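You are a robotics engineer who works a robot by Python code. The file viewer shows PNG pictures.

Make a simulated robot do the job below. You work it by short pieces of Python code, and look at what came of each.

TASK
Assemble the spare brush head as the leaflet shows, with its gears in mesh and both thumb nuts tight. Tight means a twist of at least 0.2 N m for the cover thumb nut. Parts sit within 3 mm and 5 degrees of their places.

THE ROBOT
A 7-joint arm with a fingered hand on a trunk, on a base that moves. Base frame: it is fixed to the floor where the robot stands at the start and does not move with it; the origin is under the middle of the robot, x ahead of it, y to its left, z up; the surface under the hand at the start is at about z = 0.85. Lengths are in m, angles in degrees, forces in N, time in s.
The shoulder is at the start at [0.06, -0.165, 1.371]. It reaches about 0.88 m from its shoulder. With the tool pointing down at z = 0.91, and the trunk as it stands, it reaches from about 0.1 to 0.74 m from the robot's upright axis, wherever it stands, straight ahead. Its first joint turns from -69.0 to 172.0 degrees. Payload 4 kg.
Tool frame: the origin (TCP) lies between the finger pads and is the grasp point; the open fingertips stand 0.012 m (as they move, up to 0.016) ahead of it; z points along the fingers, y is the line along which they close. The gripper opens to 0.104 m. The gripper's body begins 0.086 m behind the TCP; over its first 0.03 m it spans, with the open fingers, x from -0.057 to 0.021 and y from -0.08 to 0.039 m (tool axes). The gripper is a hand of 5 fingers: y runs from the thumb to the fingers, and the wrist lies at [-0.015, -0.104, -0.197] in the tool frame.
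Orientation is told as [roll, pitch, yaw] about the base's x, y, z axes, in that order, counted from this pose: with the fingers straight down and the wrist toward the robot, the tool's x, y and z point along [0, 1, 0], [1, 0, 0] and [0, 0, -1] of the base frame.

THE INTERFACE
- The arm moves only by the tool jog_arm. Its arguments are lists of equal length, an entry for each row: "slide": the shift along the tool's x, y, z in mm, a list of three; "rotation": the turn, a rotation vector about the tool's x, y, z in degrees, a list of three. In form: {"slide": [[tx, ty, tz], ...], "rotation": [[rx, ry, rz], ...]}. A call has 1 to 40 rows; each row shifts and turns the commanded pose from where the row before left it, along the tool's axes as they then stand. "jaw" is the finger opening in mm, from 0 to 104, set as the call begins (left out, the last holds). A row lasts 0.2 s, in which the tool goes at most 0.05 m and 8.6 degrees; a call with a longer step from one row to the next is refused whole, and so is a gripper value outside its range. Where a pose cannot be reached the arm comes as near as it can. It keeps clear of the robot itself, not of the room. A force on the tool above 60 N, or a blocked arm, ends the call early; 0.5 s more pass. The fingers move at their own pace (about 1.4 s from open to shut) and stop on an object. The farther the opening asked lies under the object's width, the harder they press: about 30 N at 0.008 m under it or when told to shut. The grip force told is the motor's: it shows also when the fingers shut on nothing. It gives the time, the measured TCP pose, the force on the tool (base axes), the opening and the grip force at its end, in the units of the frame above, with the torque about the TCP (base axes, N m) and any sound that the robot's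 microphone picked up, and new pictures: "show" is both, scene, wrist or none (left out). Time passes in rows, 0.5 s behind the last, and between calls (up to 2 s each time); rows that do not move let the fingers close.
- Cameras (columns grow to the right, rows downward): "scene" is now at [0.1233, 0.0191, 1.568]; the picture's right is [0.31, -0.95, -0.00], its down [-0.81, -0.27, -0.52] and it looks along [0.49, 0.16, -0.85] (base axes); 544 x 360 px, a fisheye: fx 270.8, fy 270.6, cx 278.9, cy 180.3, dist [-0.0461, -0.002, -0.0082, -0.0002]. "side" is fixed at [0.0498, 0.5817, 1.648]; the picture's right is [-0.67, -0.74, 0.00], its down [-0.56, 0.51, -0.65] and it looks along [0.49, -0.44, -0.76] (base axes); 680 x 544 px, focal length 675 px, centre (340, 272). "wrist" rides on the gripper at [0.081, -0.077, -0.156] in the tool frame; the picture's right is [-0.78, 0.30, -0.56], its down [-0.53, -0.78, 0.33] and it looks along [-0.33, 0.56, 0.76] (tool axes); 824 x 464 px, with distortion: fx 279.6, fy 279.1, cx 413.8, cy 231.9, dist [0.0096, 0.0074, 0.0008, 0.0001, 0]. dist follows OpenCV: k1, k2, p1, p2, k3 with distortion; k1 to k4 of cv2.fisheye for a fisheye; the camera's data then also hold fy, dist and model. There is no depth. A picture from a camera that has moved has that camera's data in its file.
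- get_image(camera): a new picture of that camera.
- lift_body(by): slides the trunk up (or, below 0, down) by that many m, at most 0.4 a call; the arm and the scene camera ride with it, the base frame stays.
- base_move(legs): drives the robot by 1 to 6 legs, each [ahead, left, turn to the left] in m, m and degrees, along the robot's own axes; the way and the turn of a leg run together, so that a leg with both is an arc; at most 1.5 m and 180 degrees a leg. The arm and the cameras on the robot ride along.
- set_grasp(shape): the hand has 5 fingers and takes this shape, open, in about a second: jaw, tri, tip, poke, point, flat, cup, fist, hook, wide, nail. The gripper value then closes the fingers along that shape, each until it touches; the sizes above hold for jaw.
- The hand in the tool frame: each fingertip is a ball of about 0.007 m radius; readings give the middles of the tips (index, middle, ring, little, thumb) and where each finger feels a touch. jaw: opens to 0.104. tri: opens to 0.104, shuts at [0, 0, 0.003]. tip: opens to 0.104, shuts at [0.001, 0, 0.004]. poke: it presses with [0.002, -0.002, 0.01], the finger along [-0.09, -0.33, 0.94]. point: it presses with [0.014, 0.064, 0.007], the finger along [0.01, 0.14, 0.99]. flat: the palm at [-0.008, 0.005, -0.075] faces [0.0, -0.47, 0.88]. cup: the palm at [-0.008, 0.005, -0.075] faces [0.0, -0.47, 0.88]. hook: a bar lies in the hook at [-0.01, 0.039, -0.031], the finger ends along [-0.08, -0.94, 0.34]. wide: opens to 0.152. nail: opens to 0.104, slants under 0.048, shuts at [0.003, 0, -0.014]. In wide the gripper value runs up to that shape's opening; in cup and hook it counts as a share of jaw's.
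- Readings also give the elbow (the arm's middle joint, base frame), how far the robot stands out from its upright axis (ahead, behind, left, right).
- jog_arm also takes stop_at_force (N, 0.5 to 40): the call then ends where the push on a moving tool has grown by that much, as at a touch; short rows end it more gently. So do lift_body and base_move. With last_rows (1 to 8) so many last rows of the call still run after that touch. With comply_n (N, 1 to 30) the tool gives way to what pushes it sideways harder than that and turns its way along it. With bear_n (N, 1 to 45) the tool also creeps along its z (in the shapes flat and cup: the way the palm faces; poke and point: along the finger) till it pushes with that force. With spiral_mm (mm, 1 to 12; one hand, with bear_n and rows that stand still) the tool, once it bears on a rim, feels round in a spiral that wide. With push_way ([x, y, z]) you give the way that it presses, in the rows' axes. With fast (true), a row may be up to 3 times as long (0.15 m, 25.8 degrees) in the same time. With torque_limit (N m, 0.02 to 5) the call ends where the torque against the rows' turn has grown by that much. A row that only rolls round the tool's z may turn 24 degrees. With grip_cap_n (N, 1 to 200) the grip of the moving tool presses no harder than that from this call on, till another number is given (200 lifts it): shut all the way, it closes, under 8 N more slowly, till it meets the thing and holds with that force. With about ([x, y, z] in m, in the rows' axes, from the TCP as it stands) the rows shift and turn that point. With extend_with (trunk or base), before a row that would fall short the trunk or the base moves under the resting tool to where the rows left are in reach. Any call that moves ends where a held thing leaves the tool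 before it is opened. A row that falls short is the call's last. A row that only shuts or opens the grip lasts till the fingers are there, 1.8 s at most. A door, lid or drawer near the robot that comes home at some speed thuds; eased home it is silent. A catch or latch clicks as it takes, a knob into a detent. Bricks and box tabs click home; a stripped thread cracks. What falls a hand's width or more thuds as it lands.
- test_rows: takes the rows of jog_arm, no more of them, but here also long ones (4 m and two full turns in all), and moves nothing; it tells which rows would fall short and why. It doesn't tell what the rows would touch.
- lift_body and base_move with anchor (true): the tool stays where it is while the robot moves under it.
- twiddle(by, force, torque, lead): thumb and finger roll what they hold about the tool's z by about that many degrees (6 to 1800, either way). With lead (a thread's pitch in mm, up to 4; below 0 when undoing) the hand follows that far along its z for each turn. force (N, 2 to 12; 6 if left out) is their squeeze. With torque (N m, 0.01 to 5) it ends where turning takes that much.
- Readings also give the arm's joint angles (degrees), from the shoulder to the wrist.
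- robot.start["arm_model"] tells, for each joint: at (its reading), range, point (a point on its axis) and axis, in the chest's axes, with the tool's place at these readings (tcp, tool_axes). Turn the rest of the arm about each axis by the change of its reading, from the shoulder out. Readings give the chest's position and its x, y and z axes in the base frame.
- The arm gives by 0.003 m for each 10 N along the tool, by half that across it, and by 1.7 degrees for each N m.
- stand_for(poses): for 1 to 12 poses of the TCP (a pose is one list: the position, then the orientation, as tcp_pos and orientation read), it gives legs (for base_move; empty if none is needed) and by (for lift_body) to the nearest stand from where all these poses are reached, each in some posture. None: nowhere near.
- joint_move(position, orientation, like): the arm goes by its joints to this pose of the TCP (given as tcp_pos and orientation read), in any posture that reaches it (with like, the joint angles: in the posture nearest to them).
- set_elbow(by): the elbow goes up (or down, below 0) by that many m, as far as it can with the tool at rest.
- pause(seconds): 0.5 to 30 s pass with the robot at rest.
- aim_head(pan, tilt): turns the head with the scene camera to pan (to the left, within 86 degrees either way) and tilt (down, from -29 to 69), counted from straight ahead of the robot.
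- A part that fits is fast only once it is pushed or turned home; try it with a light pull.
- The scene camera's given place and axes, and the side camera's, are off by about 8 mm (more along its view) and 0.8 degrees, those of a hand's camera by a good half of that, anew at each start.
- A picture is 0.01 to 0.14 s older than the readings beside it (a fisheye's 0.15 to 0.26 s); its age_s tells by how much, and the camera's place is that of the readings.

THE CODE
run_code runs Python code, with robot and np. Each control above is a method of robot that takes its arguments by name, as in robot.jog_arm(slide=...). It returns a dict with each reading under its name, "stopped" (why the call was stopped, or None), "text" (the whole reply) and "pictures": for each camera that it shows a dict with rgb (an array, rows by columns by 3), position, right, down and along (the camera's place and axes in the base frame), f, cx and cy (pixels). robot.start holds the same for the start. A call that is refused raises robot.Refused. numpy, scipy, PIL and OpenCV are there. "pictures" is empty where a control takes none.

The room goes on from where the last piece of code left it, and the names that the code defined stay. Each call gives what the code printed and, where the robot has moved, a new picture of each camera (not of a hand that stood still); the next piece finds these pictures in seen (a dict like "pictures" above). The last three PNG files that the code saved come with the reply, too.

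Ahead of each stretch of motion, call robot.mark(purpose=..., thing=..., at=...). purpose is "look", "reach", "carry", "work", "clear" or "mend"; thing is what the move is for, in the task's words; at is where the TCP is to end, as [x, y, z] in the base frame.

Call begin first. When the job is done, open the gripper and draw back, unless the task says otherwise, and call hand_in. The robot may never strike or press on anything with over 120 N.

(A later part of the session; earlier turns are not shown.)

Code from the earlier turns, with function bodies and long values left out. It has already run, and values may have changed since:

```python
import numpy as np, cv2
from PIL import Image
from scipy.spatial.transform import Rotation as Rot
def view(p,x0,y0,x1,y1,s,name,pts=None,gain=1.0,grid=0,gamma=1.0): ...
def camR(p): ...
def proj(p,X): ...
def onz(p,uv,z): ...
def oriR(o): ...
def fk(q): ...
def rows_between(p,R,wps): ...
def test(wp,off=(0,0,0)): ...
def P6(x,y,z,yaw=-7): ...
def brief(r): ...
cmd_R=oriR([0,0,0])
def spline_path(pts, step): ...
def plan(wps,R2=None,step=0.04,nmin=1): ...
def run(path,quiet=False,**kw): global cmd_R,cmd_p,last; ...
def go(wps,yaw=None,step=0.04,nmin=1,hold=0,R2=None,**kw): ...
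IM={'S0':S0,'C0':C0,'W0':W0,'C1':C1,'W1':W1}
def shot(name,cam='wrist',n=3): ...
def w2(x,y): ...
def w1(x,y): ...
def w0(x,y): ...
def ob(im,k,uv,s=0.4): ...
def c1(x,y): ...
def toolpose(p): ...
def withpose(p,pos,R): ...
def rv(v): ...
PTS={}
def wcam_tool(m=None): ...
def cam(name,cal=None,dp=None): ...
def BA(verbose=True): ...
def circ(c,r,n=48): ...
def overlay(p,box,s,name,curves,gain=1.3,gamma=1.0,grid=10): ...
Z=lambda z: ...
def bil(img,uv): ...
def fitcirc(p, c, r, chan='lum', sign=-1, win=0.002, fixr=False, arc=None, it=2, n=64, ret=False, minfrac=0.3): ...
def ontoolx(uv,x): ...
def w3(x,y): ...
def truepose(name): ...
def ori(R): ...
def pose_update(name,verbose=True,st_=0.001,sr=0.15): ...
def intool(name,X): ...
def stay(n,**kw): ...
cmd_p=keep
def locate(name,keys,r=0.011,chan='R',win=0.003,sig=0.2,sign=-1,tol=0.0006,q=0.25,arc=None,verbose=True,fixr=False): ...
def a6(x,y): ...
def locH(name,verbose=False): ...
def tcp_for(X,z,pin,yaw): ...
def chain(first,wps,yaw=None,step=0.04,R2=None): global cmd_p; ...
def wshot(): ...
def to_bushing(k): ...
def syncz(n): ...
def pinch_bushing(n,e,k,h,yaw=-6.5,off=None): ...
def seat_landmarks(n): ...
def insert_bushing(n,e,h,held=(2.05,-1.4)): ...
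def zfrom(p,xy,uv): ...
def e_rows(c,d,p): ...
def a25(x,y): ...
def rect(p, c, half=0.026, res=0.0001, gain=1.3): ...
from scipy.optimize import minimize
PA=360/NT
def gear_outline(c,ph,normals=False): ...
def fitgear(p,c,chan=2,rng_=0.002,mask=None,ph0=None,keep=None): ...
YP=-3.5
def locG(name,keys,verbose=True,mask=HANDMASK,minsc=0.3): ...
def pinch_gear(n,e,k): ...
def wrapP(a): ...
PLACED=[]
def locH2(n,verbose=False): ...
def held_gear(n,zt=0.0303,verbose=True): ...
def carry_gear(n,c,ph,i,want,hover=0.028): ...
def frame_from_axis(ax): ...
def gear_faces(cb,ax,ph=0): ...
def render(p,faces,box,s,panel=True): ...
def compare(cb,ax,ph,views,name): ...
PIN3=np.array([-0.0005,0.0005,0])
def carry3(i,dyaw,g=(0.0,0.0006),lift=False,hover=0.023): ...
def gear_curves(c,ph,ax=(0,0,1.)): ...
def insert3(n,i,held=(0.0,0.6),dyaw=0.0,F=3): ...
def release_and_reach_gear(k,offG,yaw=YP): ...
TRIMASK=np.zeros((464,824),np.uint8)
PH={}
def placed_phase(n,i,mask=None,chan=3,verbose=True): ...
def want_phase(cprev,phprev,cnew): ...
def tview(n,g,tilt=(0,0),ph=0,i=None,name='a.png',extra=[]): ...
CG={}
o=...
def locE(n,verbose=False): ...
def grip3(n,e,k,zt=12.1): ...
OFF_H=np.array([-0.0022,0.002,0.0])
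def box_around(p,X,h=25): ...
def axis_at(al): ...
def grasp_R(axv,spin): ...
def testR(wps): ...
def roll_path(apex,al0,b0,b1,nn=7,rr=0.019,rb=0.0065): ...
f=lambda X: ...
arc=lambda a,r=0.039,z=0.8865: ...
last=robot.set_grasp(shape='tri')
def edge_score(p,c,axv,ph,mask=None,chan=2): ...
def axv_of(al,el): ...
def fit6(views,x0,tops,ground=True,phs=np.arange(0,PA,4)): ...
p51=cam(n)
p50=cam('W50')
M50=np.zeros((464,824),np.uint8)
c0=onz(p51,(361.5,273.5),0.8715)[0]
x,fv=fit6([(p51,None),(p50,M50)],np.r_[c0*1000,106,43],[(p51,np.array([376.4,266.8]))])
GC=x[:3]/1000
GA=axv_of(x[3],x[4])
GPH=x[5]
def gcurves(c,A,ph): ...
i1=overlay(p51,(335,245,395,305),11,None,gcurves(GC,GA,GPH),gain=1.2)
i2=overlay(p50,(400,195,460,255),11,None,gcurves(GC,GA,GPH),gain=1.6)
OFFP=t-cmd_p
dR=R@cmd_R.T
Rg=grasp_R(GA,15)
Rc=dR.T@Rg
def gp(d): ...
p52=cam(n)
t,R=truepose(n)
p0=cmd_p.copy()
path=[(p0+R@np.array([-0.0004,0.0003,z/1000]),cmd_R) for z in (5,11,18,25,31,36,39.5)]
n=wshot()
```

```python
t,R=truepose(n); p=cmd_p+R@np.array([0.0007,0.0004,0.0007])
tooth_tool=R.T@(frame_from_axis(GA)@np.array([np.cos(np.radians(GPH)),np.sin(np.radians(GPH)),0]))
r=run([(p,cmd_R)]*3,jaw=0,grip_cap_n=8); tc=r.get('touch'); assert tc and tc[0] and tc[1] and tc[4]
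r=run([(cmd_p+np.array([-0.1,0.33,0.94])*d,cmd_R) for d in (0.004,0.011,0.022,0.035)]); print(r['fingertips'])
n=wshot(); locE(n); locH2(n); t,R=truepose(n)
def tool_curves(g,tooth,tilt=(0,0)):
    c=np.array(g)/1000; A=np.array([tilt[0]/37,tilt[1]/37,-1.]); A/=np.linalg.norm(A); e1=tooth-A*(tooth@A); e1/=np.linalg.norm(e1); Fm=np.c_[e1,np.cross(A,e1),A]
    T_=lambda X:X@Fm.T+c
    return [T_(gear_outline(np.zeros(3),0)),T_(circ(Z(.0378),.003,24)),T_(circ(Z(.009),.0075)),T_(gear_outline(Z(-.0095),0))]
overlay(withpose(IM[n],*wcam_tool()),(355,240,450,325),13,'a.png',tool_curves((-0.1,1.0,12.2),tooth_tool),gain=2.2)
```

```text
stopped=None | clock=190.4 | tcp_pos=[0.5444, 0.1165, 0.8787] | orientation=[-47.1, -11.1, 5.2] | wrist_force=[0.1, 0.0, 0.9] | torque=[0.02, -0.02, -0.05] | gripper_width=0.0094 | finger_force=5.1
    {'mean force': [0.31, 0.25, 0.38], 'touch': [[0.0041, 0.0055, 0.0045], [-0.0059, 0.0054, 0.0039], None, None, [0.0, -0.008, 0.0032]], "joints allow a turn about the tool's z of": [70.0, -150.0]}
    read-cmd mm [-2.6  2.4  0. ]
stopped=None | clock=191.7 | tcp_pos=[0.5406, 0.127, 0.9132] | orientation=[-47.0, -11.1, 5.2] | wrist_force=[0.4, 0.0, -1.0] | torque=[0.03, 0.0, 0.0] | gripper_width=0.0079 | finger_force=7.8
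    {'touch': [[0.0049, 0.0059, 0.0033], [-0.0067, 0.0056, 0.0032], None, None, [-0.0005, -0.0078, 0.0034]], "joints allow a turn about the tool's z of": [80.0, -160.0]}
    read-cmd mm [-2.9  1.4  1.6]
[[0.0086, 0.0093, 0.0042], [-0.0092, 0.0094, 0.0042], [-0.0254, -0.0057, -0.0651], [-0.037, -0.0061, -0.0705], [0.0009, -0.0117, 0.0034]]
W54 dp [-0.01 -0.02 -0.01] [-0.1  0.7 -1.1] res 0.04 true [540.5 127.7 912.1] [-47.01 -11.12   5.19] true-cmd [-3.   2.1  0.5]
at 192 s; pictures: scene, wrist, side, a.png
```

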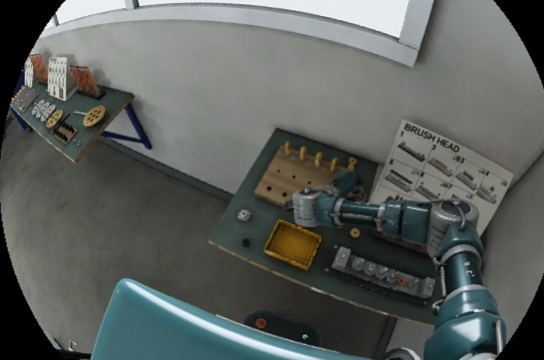

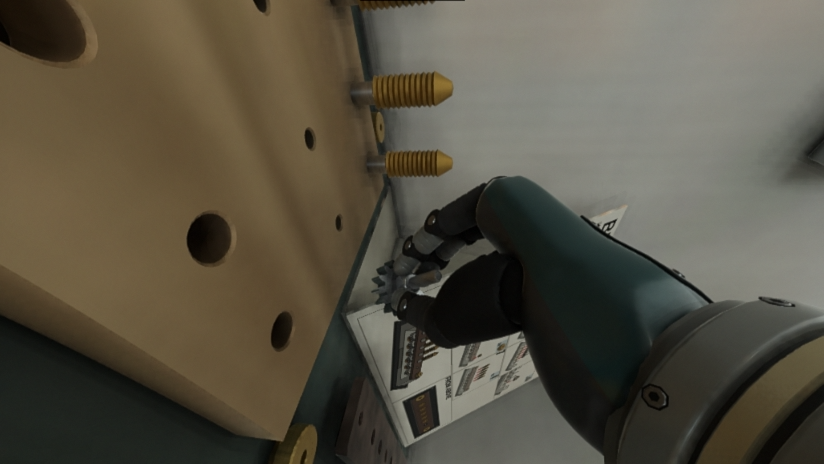

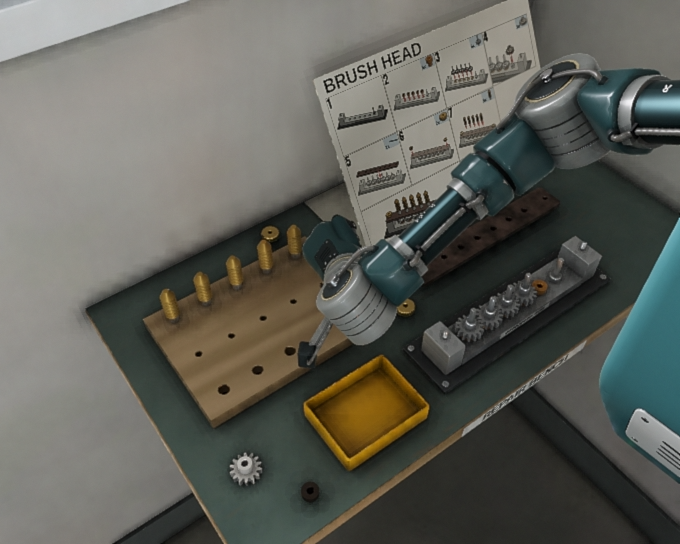

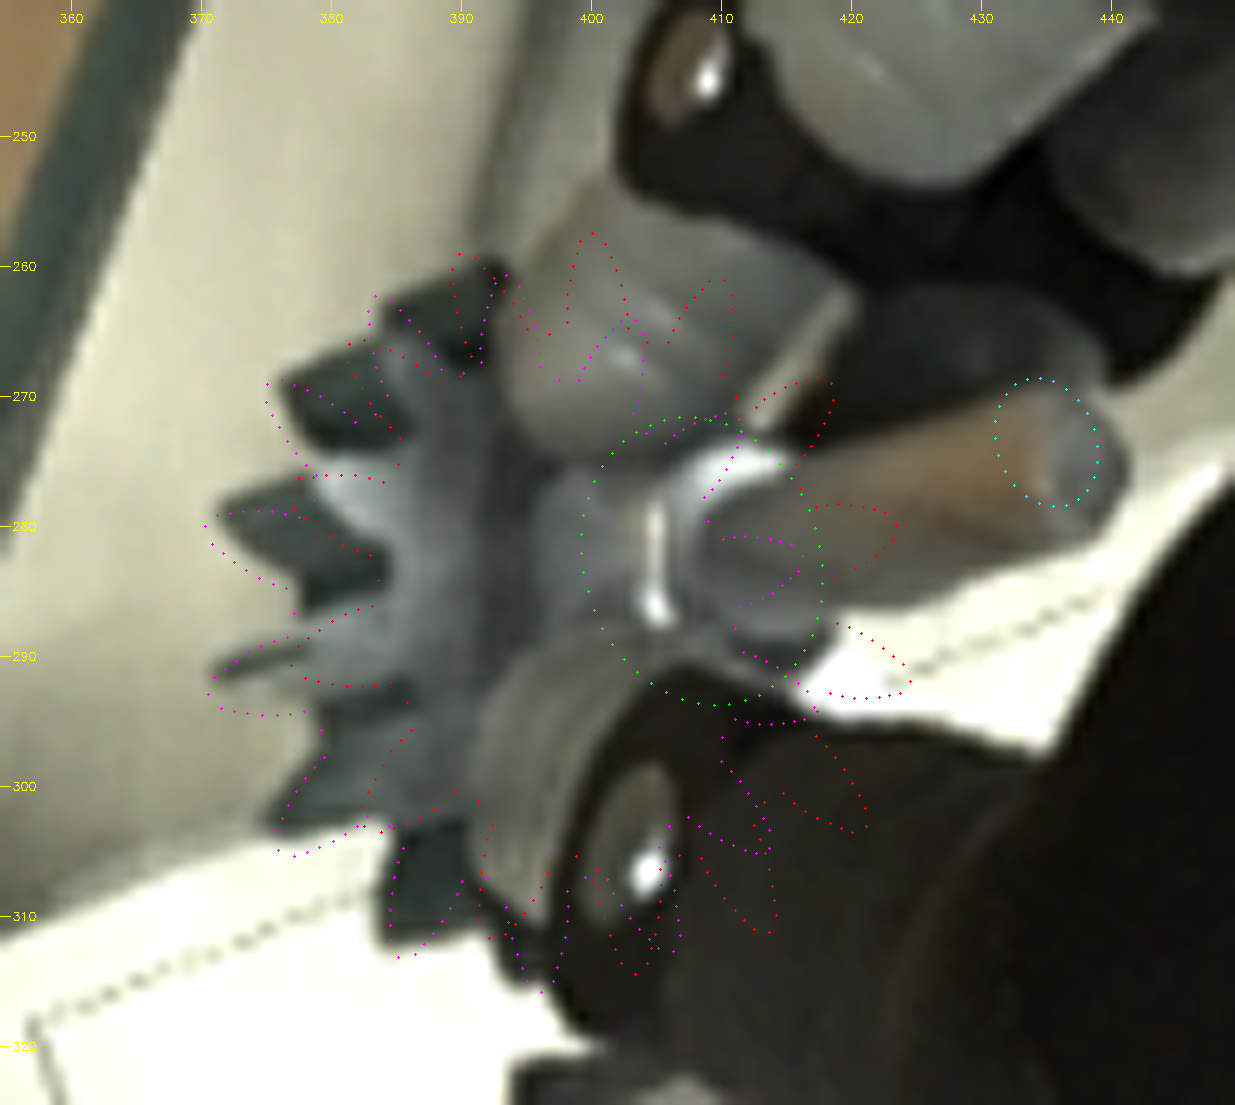

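```python
syncz(n)
want=want_phase(CG[4],PH[4]-0.4,PTS['k5']); tw=oriR([0,0,0])@tooth_tool; ph0=np.degrees(np.arctan2(tw[1],tw[0]))-3.3
yaw=-8+wrapP(want-ph0+8); print(want,ph0,yaw)
T=tcp_for(PTS['k5'],PTS['k5'][2]+0.022+0.024,(0.0002,0.0007),yaw)-np.array([-0.0022,0.0018,0.001])
robot.mark(purpose='carry',thing='gear spindle',at=(T-[0,0,0.023]).tolist())
Rv=oriR([0,0,yaw])
p1=np.array([0.50,0.13,0.96]); p2=np.array([0.43,0.05,0.978])
path=plan([p1,p2],Rv,0.022); path=chain(path,[np.r_[T[:2],0.975],T],R2=Rv,step=0.03); print(len(path))
r=run(path); print(r['fingertips'],r['joint angles'])
n=wshot(); 
for i in (1,2): 
    c,ph,sc=placed_phase(n,i,mask=TRIMASK,verbose=False); ob(n,'P%d'%i,proj(cam(n),c)[0],0.35)
locH2(n,True)
for i in (1,2,3,4): CG[i],PH[i],sc=placed_phase(n,i,mask=TRIMASK)
o=fitcirc(cam(n),PTS['k5']-Z(0.008),0.011,'RB',-1,win=0.002,arc=[(60,200)],fixr=True); print(o,PTS['k5'],intool(n,PTS['k5']))
want=want_phase(CG[4],PH[4],PTS['k5']); print('want',want)
tview(n,(-0.4,0.6,12.0),(-1.0,0.0),want,5)
```

```text
2.3706748188147166 -157.03251243143984 -20.596812749745457
19
Traceback (most recent call last):
  File "code77", line 10, in <module>
    r=run(path); print(r['fingertips'],r['joint angles'])
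  File "code9", line 31, in run
    r=robot.jog_arm(slide=sl,rotation=ro,**kw); last=r
Refused: row 11 steps farther than a row can; nothing moved
at 192 s; pictures: scene, wrist, side
```

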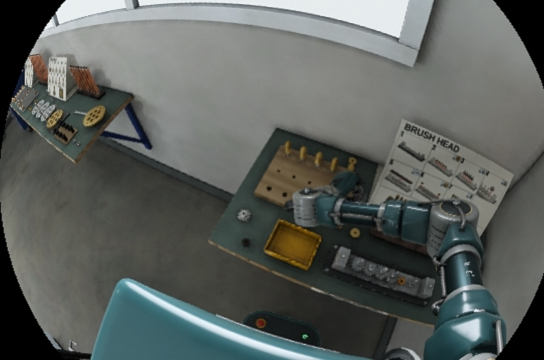

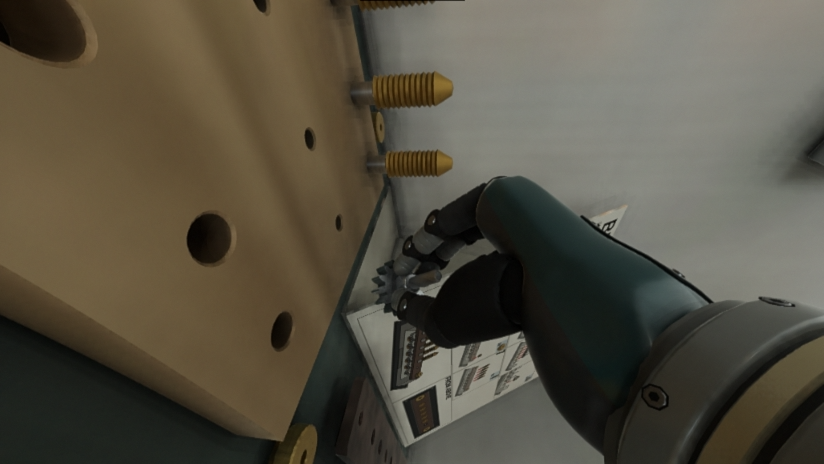

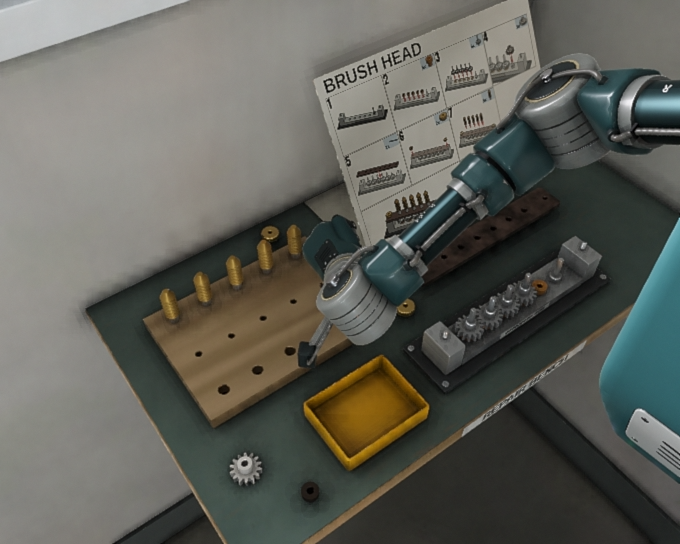

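```python
def plan(wps,R2=None,step=0.04,nmin=1,rot=(0,1)):
    R2=cmd_R if R2 is None else R2
    dense,L,n=spline_path([cmd_p]+list(wps),step)
    v=Rot.from_matrix(cmd_R.T@R2).as_rotvec()
    n=max(n,nmin,int(np.ceil(np.degrees(np.linalg.norm(v))/6/(rot[1]-rot[0]))))
    t=np.arange(1,n+1)/n; s=0.45*t+0.55*(3*t*t-2*t**3)
    out=[]
    for si in s:
        p=np.array([np.interp(si*L[-1],L,dense[:,k]) for k in range(3)]) if L[-1]>1e-9 else cmd_p.copy()
        out.append((p,cmd_R@Rot.from_rotvec(v*np.clip((si-rot[0])/(rot[1]-rot[0]),0,1)).as_matrix()))
    return out
path=plan([p1,p2,np.r_[T[:2],0.975],T],Rv,0.03,rot=(0,0.6)); print(len(path))
r=run(path); print(r['fingertips'],r['joint angles'])
n=wshot(); 
for i in (1,2): 
    c,ph,sc=placed_phase(n,i,mask=TRIMASK,verbose=False); ob(n,'P%d'%i,proj(cam(n),c)[0],0.35)
locH2(n,True)
for i in (1,2,3,4): CG[i],PH[i],sc=placed_phase(n,i,mask=TRIMASK)
o=fitcirc(cam(n),PTS['k5']-Z(0.008),0.011,'RB',-1,win=0.002,arc=[(60,200)],fixr=True); print(o,PTS['k5'],intool(n,PTS['k5']))
want=want_phase(CG[4],PH[4],PTS['k5']); print('want',want)
tview(n,(-0.4,0.6,12.0),(-1.0,0.0),want,5)
```

```text
16
stopped=None | clock=195.3 | tcp_pos=[0.333, -0.0592, 0.925] | orientation=[0.1, 0.0, -20.6] | wrist_force=[0.3, -0.3, -0.4] | torque=[0.03, 0.05, -0.01] | gripper_width=0.0082 | finger_force=8.1
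    {'touch': [[0.0047, 0.0052, 0.0038], [-0.0054, 0.0066, 0.0053], None, None, [-0.0002, -0.0069, 0.0023]], "joints allow a turn about the tool's z of": [90.0, -50.0]}
    read-cmd mm [-1.4  2.8 -0.9]
[[0.0086, 0.0093, 0.0042], [-0.0083, 0.01, 0.0041], [-0.0251, -0.0033, -0.0667], [-0.037, -0.0061, -0.0705], [0.0009, -0.0117, 0.0034]] [42.6, 76.3, -99.6, 130.8, -1.7, -66.7, 109.9]
W55 nutA [0.12 0.33] 13.86 0.2 64 
W55 dp [ 0.01 -0.02  0.03] [-0.1 -0.5  0. ] res 0.08 true [332.9 -59.7 925. ] [  0.12  -0.01 -20.57] true-cmd [-1.5  2.3 -0.8]
W55 gear 1 [1.27 0.12] phase 2.2 score 0.88
W55 gear 2 [ 0.12 -0.58] phase -7.1 score 0.82
W55 gear 3 [ 0.5  -0.04] phase 10.7 score 0.7
W55 gear 4 [0.77 0.4 ] phase -7.6 score 0.44
(array([ 0.3328, -0.06  ,  0.8729]), 0.011, 0.2876841573817204, 25) [ 0.3329 -0.0603  0.8809] [-0.6316  0.2468 44.158 ]
want 4.155965527235548
at 195 s; pictures: scene, wrist, side, a.png
```

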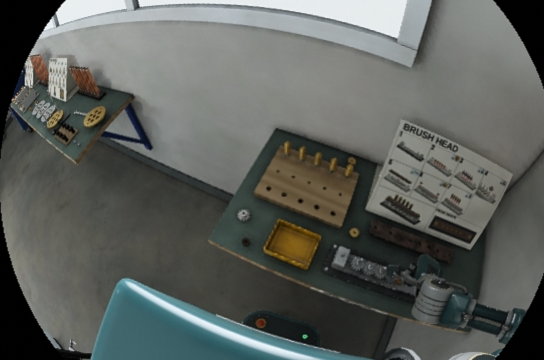

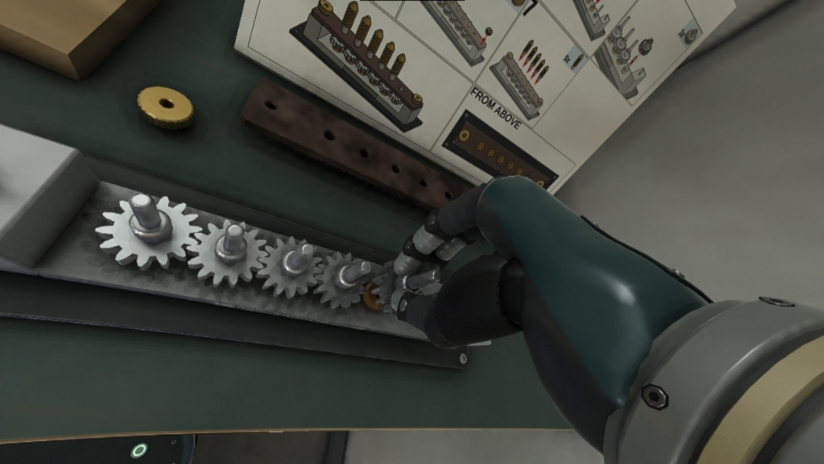

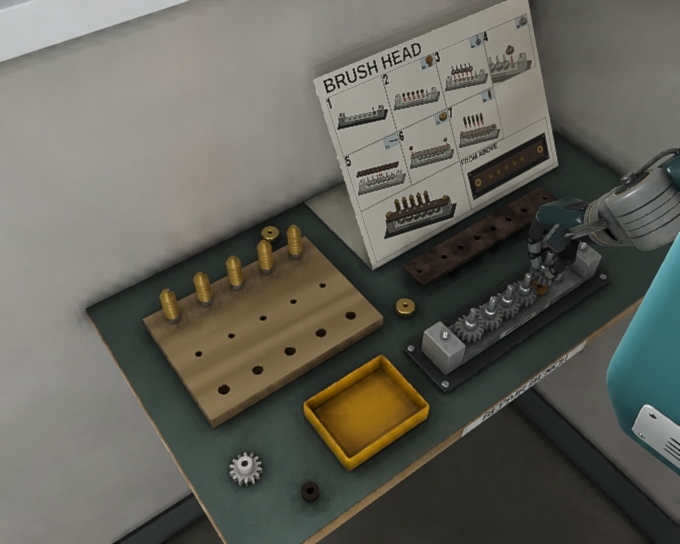

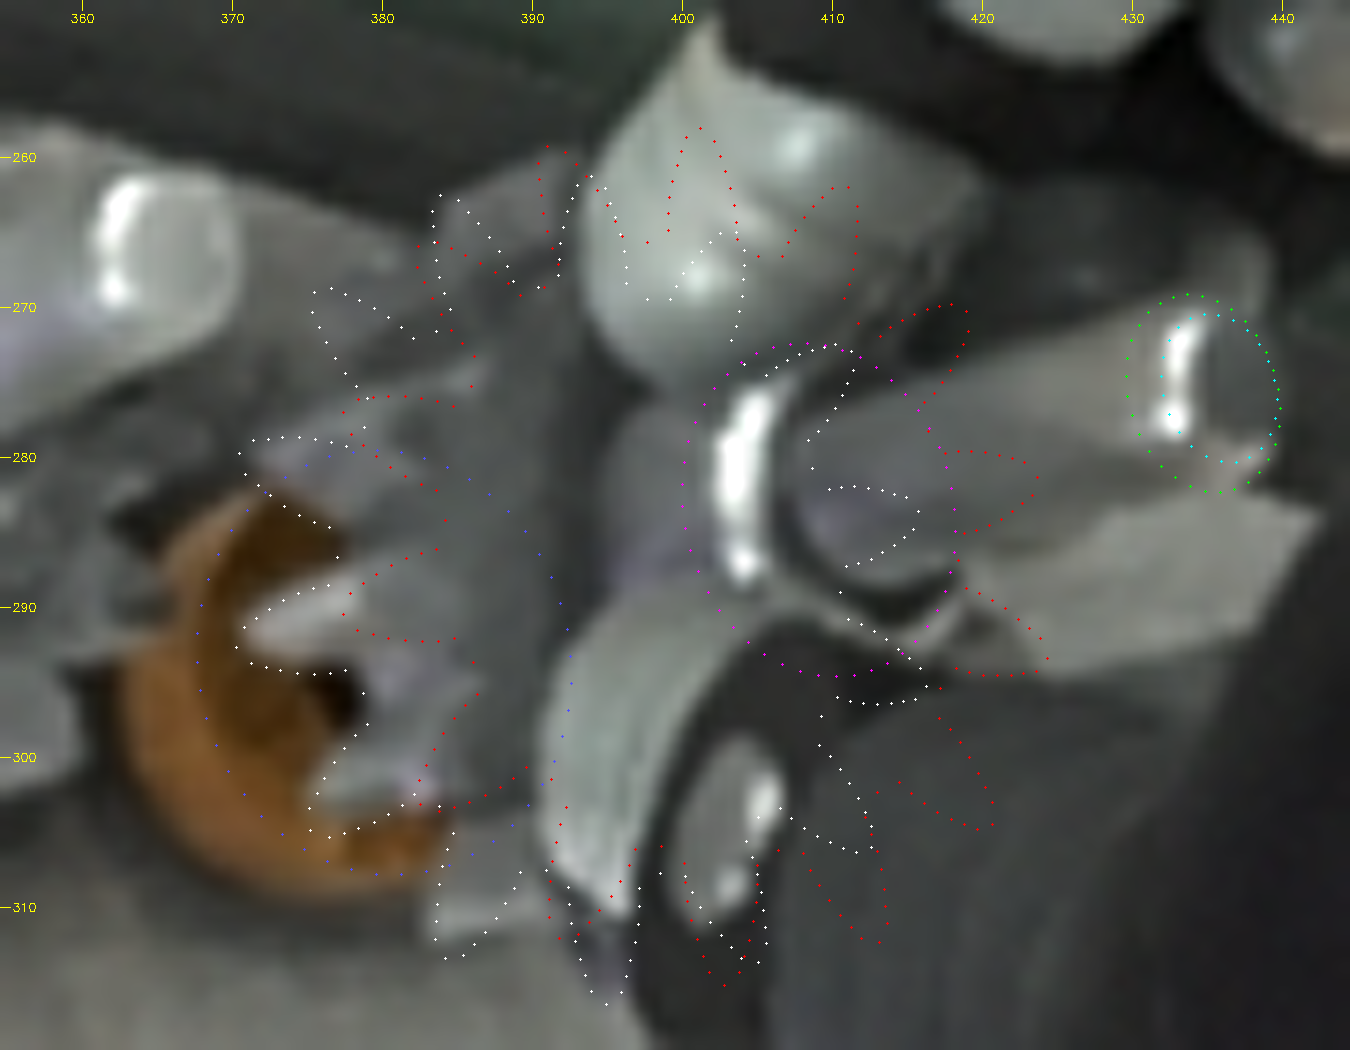

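```python
import inspect
robot.mark(purpose='carry',thing='gear spindle',at=[0.3330,-0.0600,0.903])
n,e=insert3(n,5,held=(0.1,0.7),dyaw=1.0)
view(cam(n),300,200,520,380,4,'a.png',gain=1.6,grid=20)
```

```text
None [0.3307, -0.0604, 0.9039] [0.2, 0.1, -0.5] 0.0082 [[0.0054, 0.0057, 0.0041], [-0.0047, 0.0059, 0.0028], None, None, [-0.0004, -0.0074, 0.0026]]
W56 dp [ 0.03 -0.03 -0.04] [ 0.6 -0.1  0.4] res 0.05 true [331.3 -60.5 904.3] [  0.33   0.28 -19.44] true-cmd [-2.4  2.   2. ]
bushing in tool [ 0.6311  1.5884 23.4711]
at 197 s; pictures: scene, wrist, side, a.png
```

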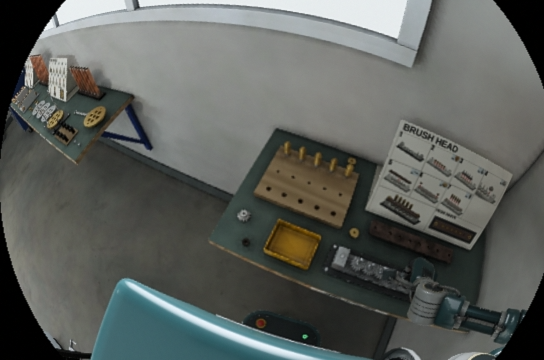

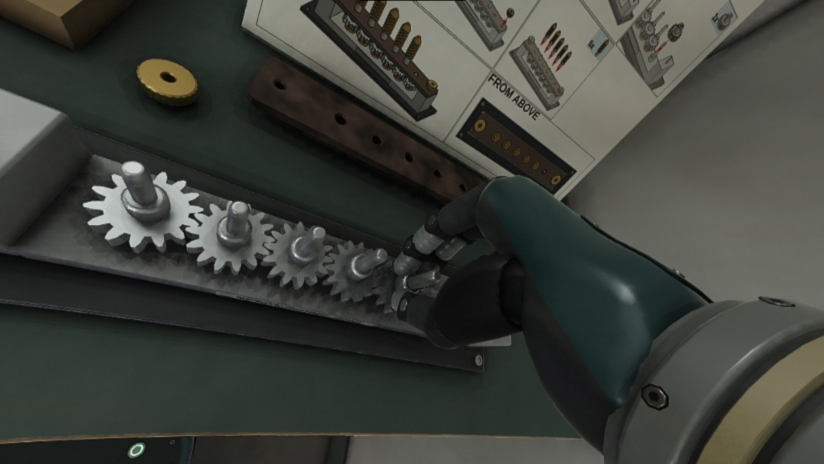

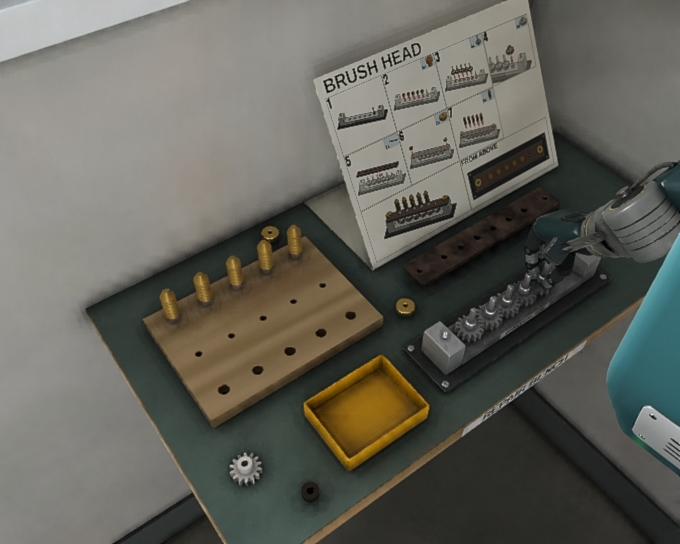

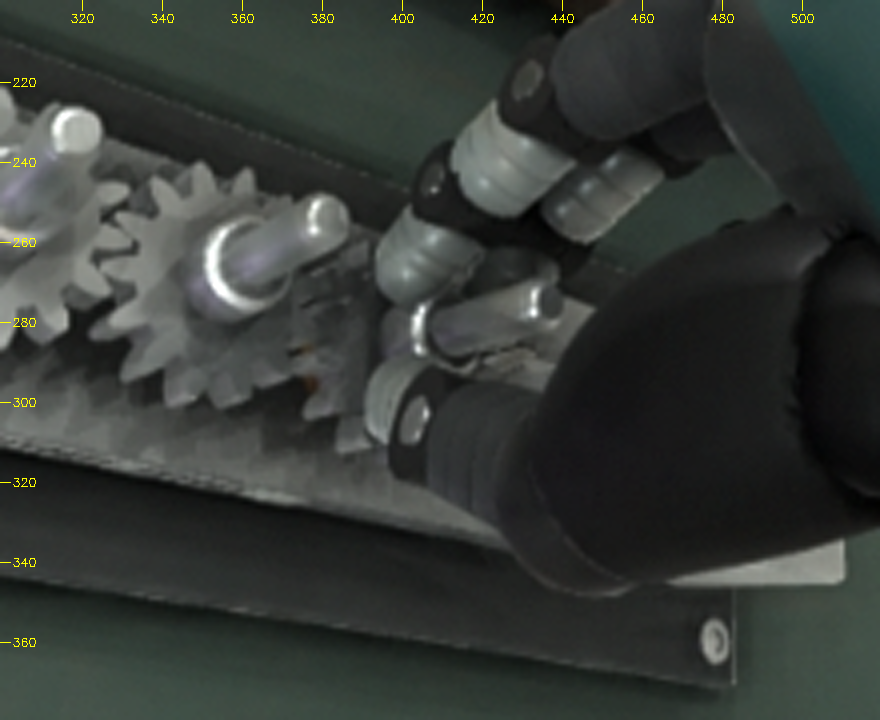

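```python
print(YP,PIN3,OFF_H, [k for k in PTS], PTS['pin'])
print([ (k,np.round(truepose(k)[0]*1000),np.round(ori(truepose(k)[1])[2])) for k in IM if k[0]=='W'])
for k in IM:
    if k[0]=='W':
        p=cam(k); Xc=camR(p)@(PTS['pin']-p['position'])
        if Xc[2]>0.03:
            uv=proj(p,PTS['pin'])[0]
            if 10<uv[0]<814 and 10<uv[1]<454 and np.hypot(Xc[0],Xc[1])/Xc[2]<1.7: print(k,np.round(uv),np.round(np.linalg.norm(Xc),3))
```

```text
-3.5 [-0.0005  0.0005  0.    ] [-0.0022  0.002   0.    ] ['b1', 'b2', 'b3', 'b4', 'b5', 'boardBR', 'br1', 'br5', 'c0', 'c1', 'c2', 'c3', 'c4', 'c5', 'c6', 'c7', 'g1', 'g2', 'g3', 'g4', 'g5', 'h1', 'h2', 'h3', 'h4', 'h5', 'leafBL', 'leafBR', 'leafTL', 'nutA', 'nutB', 'pin', 'scr0', 'scr1', 'scr2', 'studL', 'studR', 'k1', 'k2', 'k3', 'k4', 'k5', 'G1', 'G2', 'G3', 'G4', 'G5', 'e1', 'e2', 'e3', 'e4', 'e5', 'P1', 'P2', 'baseBack'] [0.4037 0.4273 0.8713]
[('W0', array([ 537., -205., 1094.]), np.float64(-0.0)), ('W1', array([ 537.,    5., 1093.]), np.float64(0.0)), ('W2', array([462., 178., 978.]), np.float64(-7.0)), ('W3', array([483., 182., 927.]), np.float64(-7.0)), ('W4', array([483., 178., 873.]), np.float64(-7.0)), ('W5', array([484., 178., 866.]), np.float64(-7.0)), ('W6', array([348.,  78., 926.]), np.float64(-7.0)), ('W7', array([347.,  78., 880.]), np.float64(-7.0)), ('W8', array([348.,  78., 865.]), np.float64(-7.0)), ('W9', array([489., 230., 869.]), np.float64(-7.0)), ('W10', array([488., 230., 865.]), np.float64(-7.0)), ('W11', array([344.,  43., 883.]), np.float64(-7.0)), ('W12', array([345.,  43., 866.]), np.float64(-7.0)), ('W13', array([494., 281., 868.]), np.float64(-7.0)), ('W14', array([494., 281., 865.]), np.float64(-7.0)), ('W15', array([340.,   8., 882.]), np.float64(-7.0)), ('W16', array([341.,   8., 866.]),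 np.float64(-7.0)), ('W17', array([499., 333., 872.]), np.float64(-7.0)), ('W18', array([500., 332., 865.]), np.float64(-7.0)), ('W19', array([337., -26., 883.]), np.float64(-7.0)), ('W20', array([338., -28., 866.]), np.float64(-7.0)), ('W21', array([504., 384., 873.]), np.float64(-7.0)), ('W22', array([506., 384., 865.]), np.float64(-7.0)), ('W23', array([335., -60., 882.]), np.float64(36.0)), ('W24', array([334., -62., 866.]), np.float64(36.0)), ('W25', array([348., -53., 966.]), np.float64(15.0)), ('W26', array([552., 171., 911.]), np.float64(-3.0)), ('W27', array([553., 171., 912.]), np.float64(-3.0)), ('W28', array([347.,  79., 949.]), np.float64(-11.0)), ('W29', array([558., 224., 945.]), np.float64(-4.0)), ('W30', array([558., 223., 894.]), np.float64(-4.0)), ('W31', array([558., 224., 893.]), np.float64(-4.0)), ('W32', array([559., 224., 921.]), np.float64(-4.0)), ('W33', array([347.,  79., 927.]), np.float64(-10.0)), ('W34', array([348.,  79., 904.]), np.float64(-10.0)), ('W35', array([564., 276., 895.]), np.float64(-3.0)), ('W36', array([343.,  44., 926.]), np.float64(-11.0)), ('W37', array([342.,  46., 904.]), np.float64(-14.0)), ('W38', array([568., 327., 898.]), np.float64(-3.0)), ('W39', array([568., 328., 893.]), np.float64(-3.0)), ('W40', array([340.,  10., 927.]), np.float64(-0.0)), ('W41', array([340.,  11., 903.]), np.float64(5.0)), ('W42', array([574., 379., 895.]), np.float64(-3.0)), ('W43', array([336., -26., 927.]), np.float64(-20.0)), ('W44', array([337., -25., 903.]), np.float64(-23.0)), ('W45', array([468., 127., 965.]), np.float64(-45.0)), ('W46', array([520., 125., 894.]), np.float64(-45.0)), ('W47', array([529., 139., 873.]), np.float64(-45.0)), ('W48', array([490., 153., 873.]), np.float64(-45.0)), ('W49', array([540., 116., 881.]), np.float64(-45.0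)), ('W50', array([509., 159., 881.]), np.float64(-45.0)), ('W51', array([498., 182., 949.]), np.float64(10.0)), ('W52', array([536., 145., 905.]), np.float64(5.0)), ('W53', array([544., 116., 880.]), np.float64(5.0)), ('W54', array([540., 128., 912.]), np.float64(5.0)), ('W55', array([333., -60., 925.]), np.float64(-21.0)), ('W56', array([331., -60., 904.]), np.float64(-19.0))]
W17 [131. 438.] 0.158
W18 [123. 446.] 0.151
at 197 s; pictures: none, as the robot has not moved
```

```python
for nm in ['W17','W18']:
    p=cam(nm)
    for z in (0.859,0.861,0.863):
        c,ph,sc=fitgear(p,np.r_[PTS['pin'][:2],z],chan=3,rng_=0.002)
        print(nm,z,np.round(c*1000,1),round(wrapP(ph),1),round(sc,2))
p=cam('W17'); c,ph,sc=fitgear(p,np.r_[PTS['pin'][:2],0.861],chan=3)
overlay(p,(70,380,200,464),8,'a.png',[gear_outline(c,ph),circ(PTS['pin'],.009),circ(PTS['pin'],.0043)],gain=1.2)
print(test([P6(.335,-.06,.975,-19),P6(.404,.427,.96,20),P6(.404,.427,.872,20)]))
print(test([P6(.335,-.06,.975,-19),P6(.404,.427,.96,0),P6(.404,.427,.872,0)]))
post=np.array([.3297,-.0947,.914])
ims=[]
for nm in ['W2','W25','W28','W33','W36','W40','W45','W51']:
    p=cam(nm); u=proj(p,post-Z(.015))[0]
    print(nm,np.round(u))
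    if 30<u[0]<790 and 30<u[1]<434:
        im=overlay(p,(u[0]-30,u[1]-30,u[0]+30,u[1]+30),6,None,[circ(post,.004,16),circ(post-Z(.033),.004,16)],gain=1.8)
        ims.append(im[:360,:360])
while len(ims)%4: ims.append(np.zeros_like(ims[0]))
Image.fromarray(np.vstack([np.hstack(ims[i:i+4]) for i in range(0,len(ims),4)])).save('b.png')
```

```text
W17 0.859 [403.3 427.4 859. ] -9.1 0.66
W17 0.861 [403.8 427.3 861. ] -9.1 0.66
W17 0.863 [403.9 427.3 863. ] -8.4 0.64
W18 0.859 [403.8 427.  859. ] -9.0 0.6
W18 0.861 [404. 427. 861.] -9.0 0.6
W18 0.863 [404.1 426.9 863. ] -8.9 0.58
every row is in reach
fingertips at the last pose, as now bent (base frame): [[0.412, 0.438, 0.865], [0.418, 0.422, 0.865], [0.411, 0.402, 0.935], [0.413, 0.39, 0.939], [0.395, 0.422, 0.866]]
every row is in reach
fingertips at the last pose, as now bent (base frame): [[0.415, 0.435, 0.865], [0.416, 0.418, 0.865], [0.402, 0.402, 0.935], [0.4, 0.39, 0.939], [0.394, 0.426, 0.866]]
W2 [557. 520.]
W25 [389. 349.]
W28 [519. 358.]
W33 [538. 364.]
W36 [514. 346.]
W40 [485. 359.]
W45 [552. 348.]
W51 [325. 595.]
at 197 s; pictures: scene, wrist, side, a.png, b.png
```

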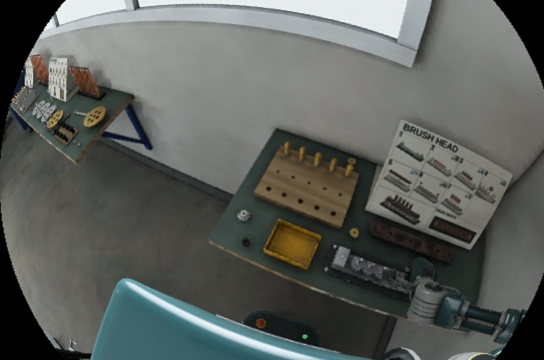

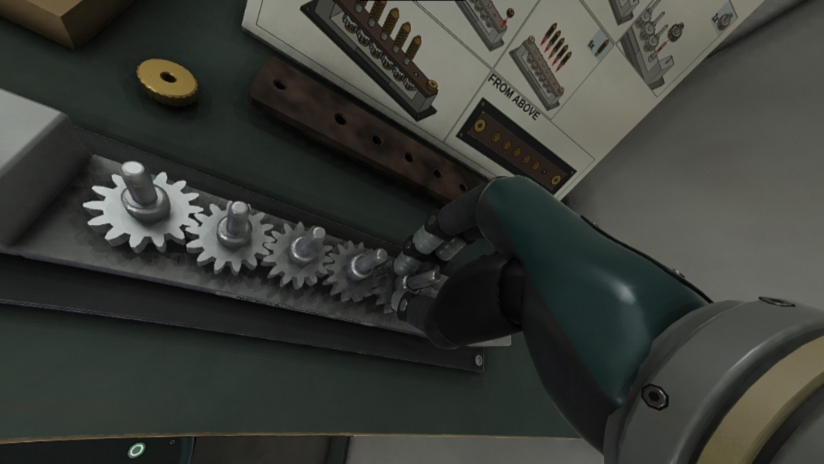

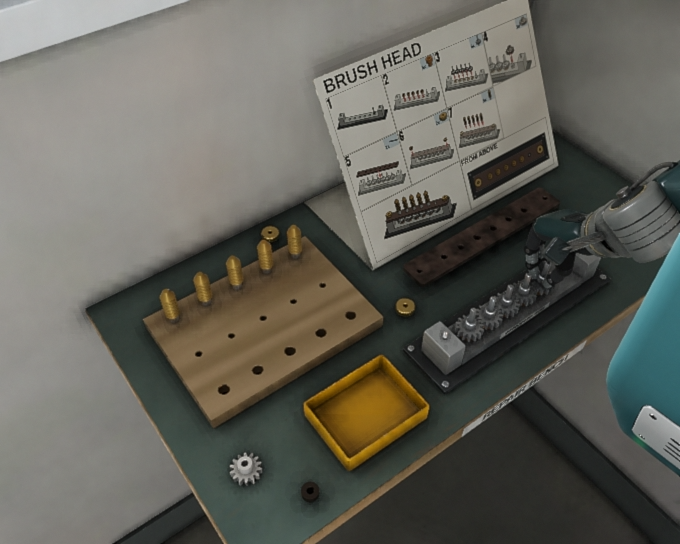

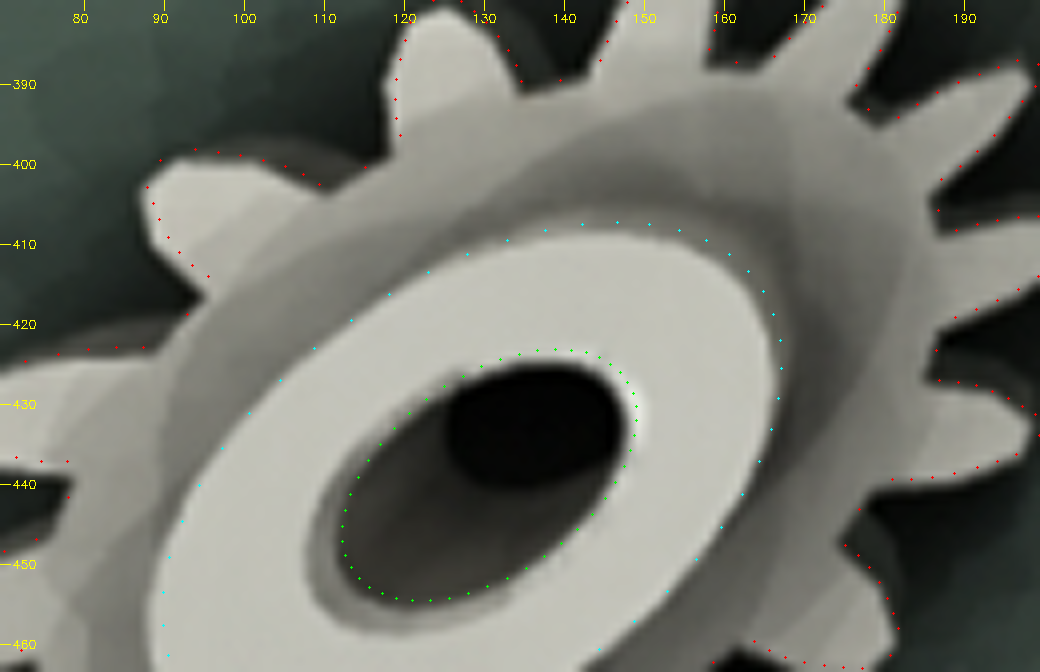

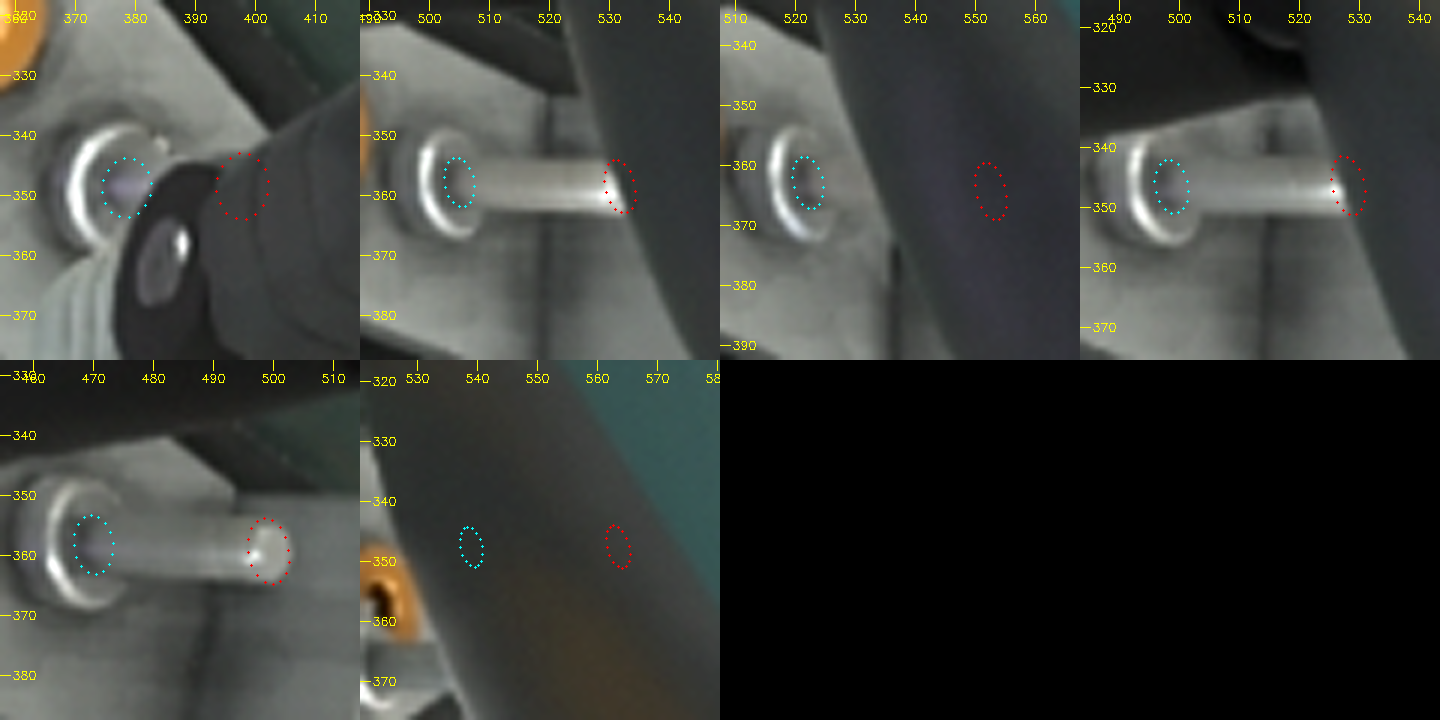

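```python
PTS['post']=np.array([.3297,-.0947,.914]); PTS['DG']=np.array([.4038,.4272,.861])
robot.mark(purpose='clear',thing='gear spindle',at=(cmd_p+[0,0,0.06]).tolist())
syncz(n)
run([(cmd_p+[0,0,-0.001],cmd_R),(cmd_p+[0,0,0.0],cmd_R)],jaw=26,quiet=True)
PLACED.append('P5')
T=tcp_for(PTS['DG'],0.892,PIN3,8)-OFF_H
robot.mark(purpose='reach',thing='drive gear',at=T.tolist())
up=cmd_p.copy(); up[2]=0.972; mid=T.copy(); mid[2]=0.955; mid[1]-=0.02
path=chain([(cmd_p+[0,0,z],cmd_R) for z in (0.008,0.022,0.04)],[up+[0.003,0.02,0],mid,T],yaw=8,step=0.038)
r=run(path)
n=wshot(); print(locE(n,True).keys())
c,ph,sc=fitgear(cam(n),PTS['DG'],chan=3,rng_=0.003,mask=TRIMASK); print(np.round(c*1000,1),wrapP(ph),sc, intool(n,c))
overlay(cam(n),(330,240,470,350),8,'a.png',[gear_outline(c,ph),circ(c+Z(.0103),.009),circ(c+Z(.0103),.0043)],gain=1.2)
```

```text
stopped=None | clock=203.7 | tcp_pos=[0.403, 0.4276, 0.8917] | orientation=[0.1, -0.1, 8.2] | wrist_force=[-1.1, -1.3, 0.4] | torque=[0.01, 0.01, -0.01] | gripper_width=0.0266 | finger_force=0.1
    {"joints allow a turn about the tool's z of": [40.0, -80.0]}
    read-cmd mm [-2.4  2.  -0.3]
dict_keys([])
[401.9 428.7 861. ] -9.013081033116453 0.4382185828428538 [ 1.2189 -1.0021 30.7005]
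at 204 s; pictures: scene, wrist, side, a.png
```

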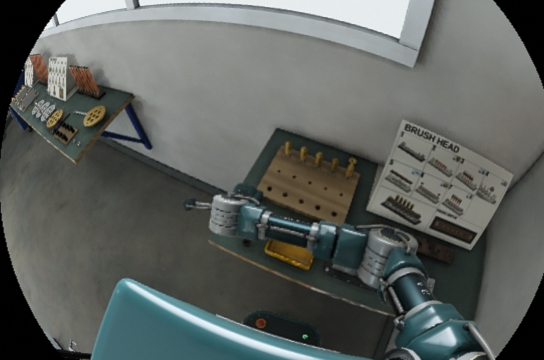

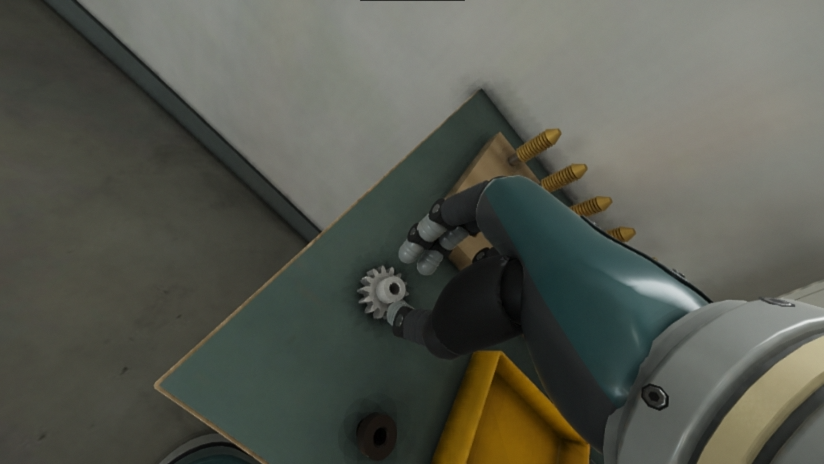

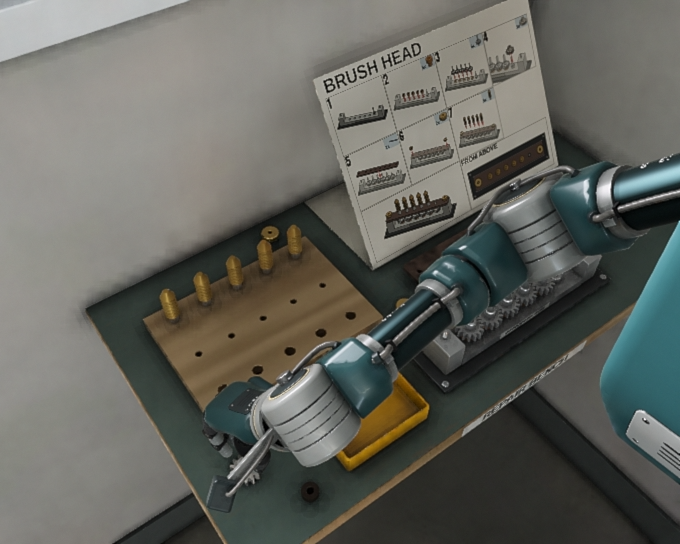

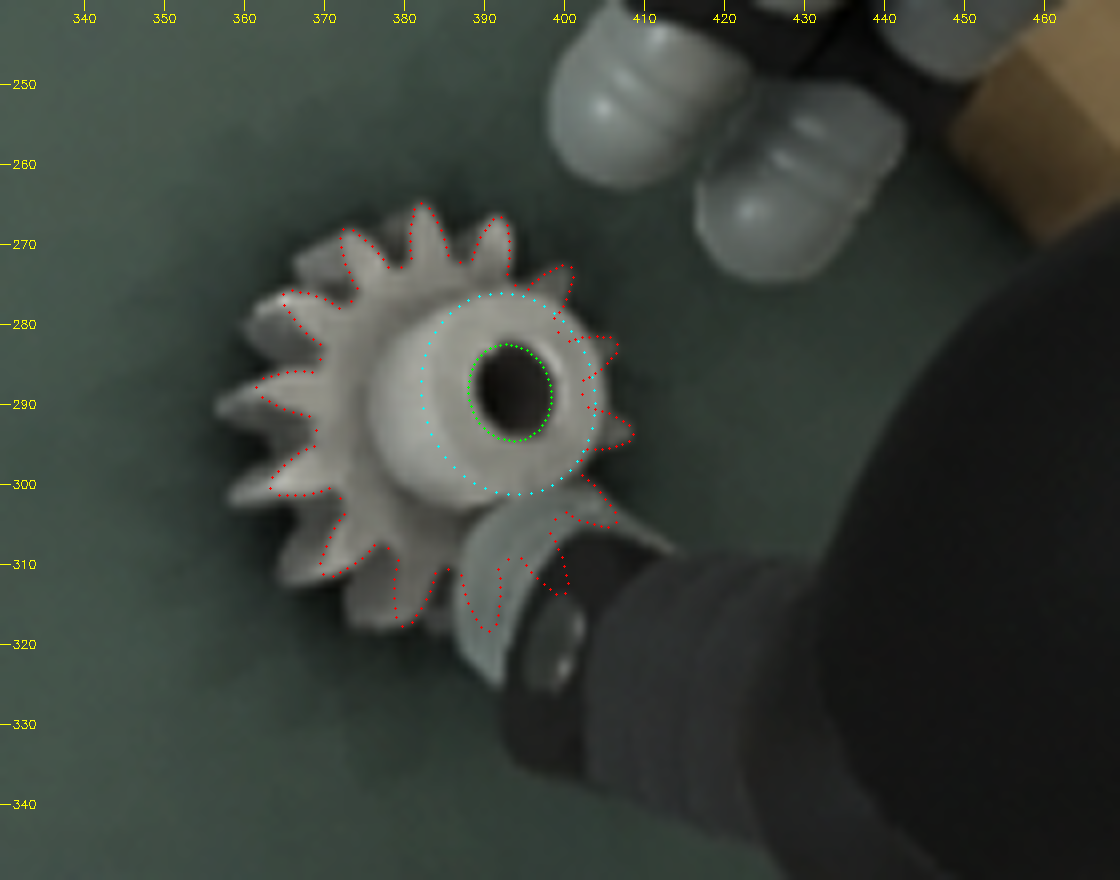

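```python
c,ph,sc=fitgear(cam(n),np.array([.4026,.428,.8593]),chan=3,rng_=0.001,mask=TRIMASK); e=intool(n,c); print(e,wrapP(ph))
syncz(n); t,R=truepose(n)
d=R@np.array([e[0]+0.2,e[1]-0.6,0])/1000; d[2]=-(e[2]-12.6)/1000
T=cmd_p+d
robot.mark(purpose='reach',thing='drive gear',at=T.tolist())
r=run([(cmd_p+d*[1,1,.45],cmd_R),(cmd_p+d*[1,1,.85],cmd_R),(T,cmd_R)],quiet=True)
r=run([(T,cmd_R)]*3,jaw=0,grip_cap_n=8); print(r['touch'],r['fingertips'])
n=wshot()
c,ph,sc=fitgear(cam(n),c,chan=3,rng_=0.002,mask=TRIMASK); print(np.round(c*1000,1),wrapP(ph),sc, intool(n,c))
overlay(cam(n),(350,240,460,330),10,'a.png',[gear_outline(c,ph),circ(c+Z(.012),.009),circ(c+Z(.012),.0043)],gain=1.2)
```

```text
[ 0.522  -0.285  32.4005] -8.952789342048739
stopped=None | clock=206.1 | tcp_pos=[0.402, 0.4277, 0.8717] | orientation=[0.1, -0.1, 8.2] | wrist_force=[0.1, 0.8, -0.3] | torque=[0.0, 0.01, 0.03] | gripper_width=0.0118 | finger_force=5.3
    {'mean force': [0.29, -0.01, 0.6], 'touch': [[0.0029, 0.0036, 0.0034], [-0.0069, 0.0102, 0.0044], None, None, [-0.0021, -0.0085, 0.0032]], "joints allow a turn about the tool's z of": [40.0, -70.0]}
    read-cmd mm [-2.5  1.5 -0.2]
[[0.0029, 0.0036, 0.0034], [-0.0069, 0.0102, 0.0044], None, None, [-0.0021, -0.0085, 0.0032]] [[0.0077, 0.0064, 0.0031], [-0.0091, 0.0144, 0.0043], [-0.0237, -0.007, -0.0576], [-0.0361, -0.008, -0.0637], [0.0001, -0.0119, 0.0023]]
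[400.8 427.2 859.3] -9.779991642923864 0.17237490806950345 [-0.3864 -1.2987 12.3971]
at 206 s; pictures: scene, wrist, side, a.png
```

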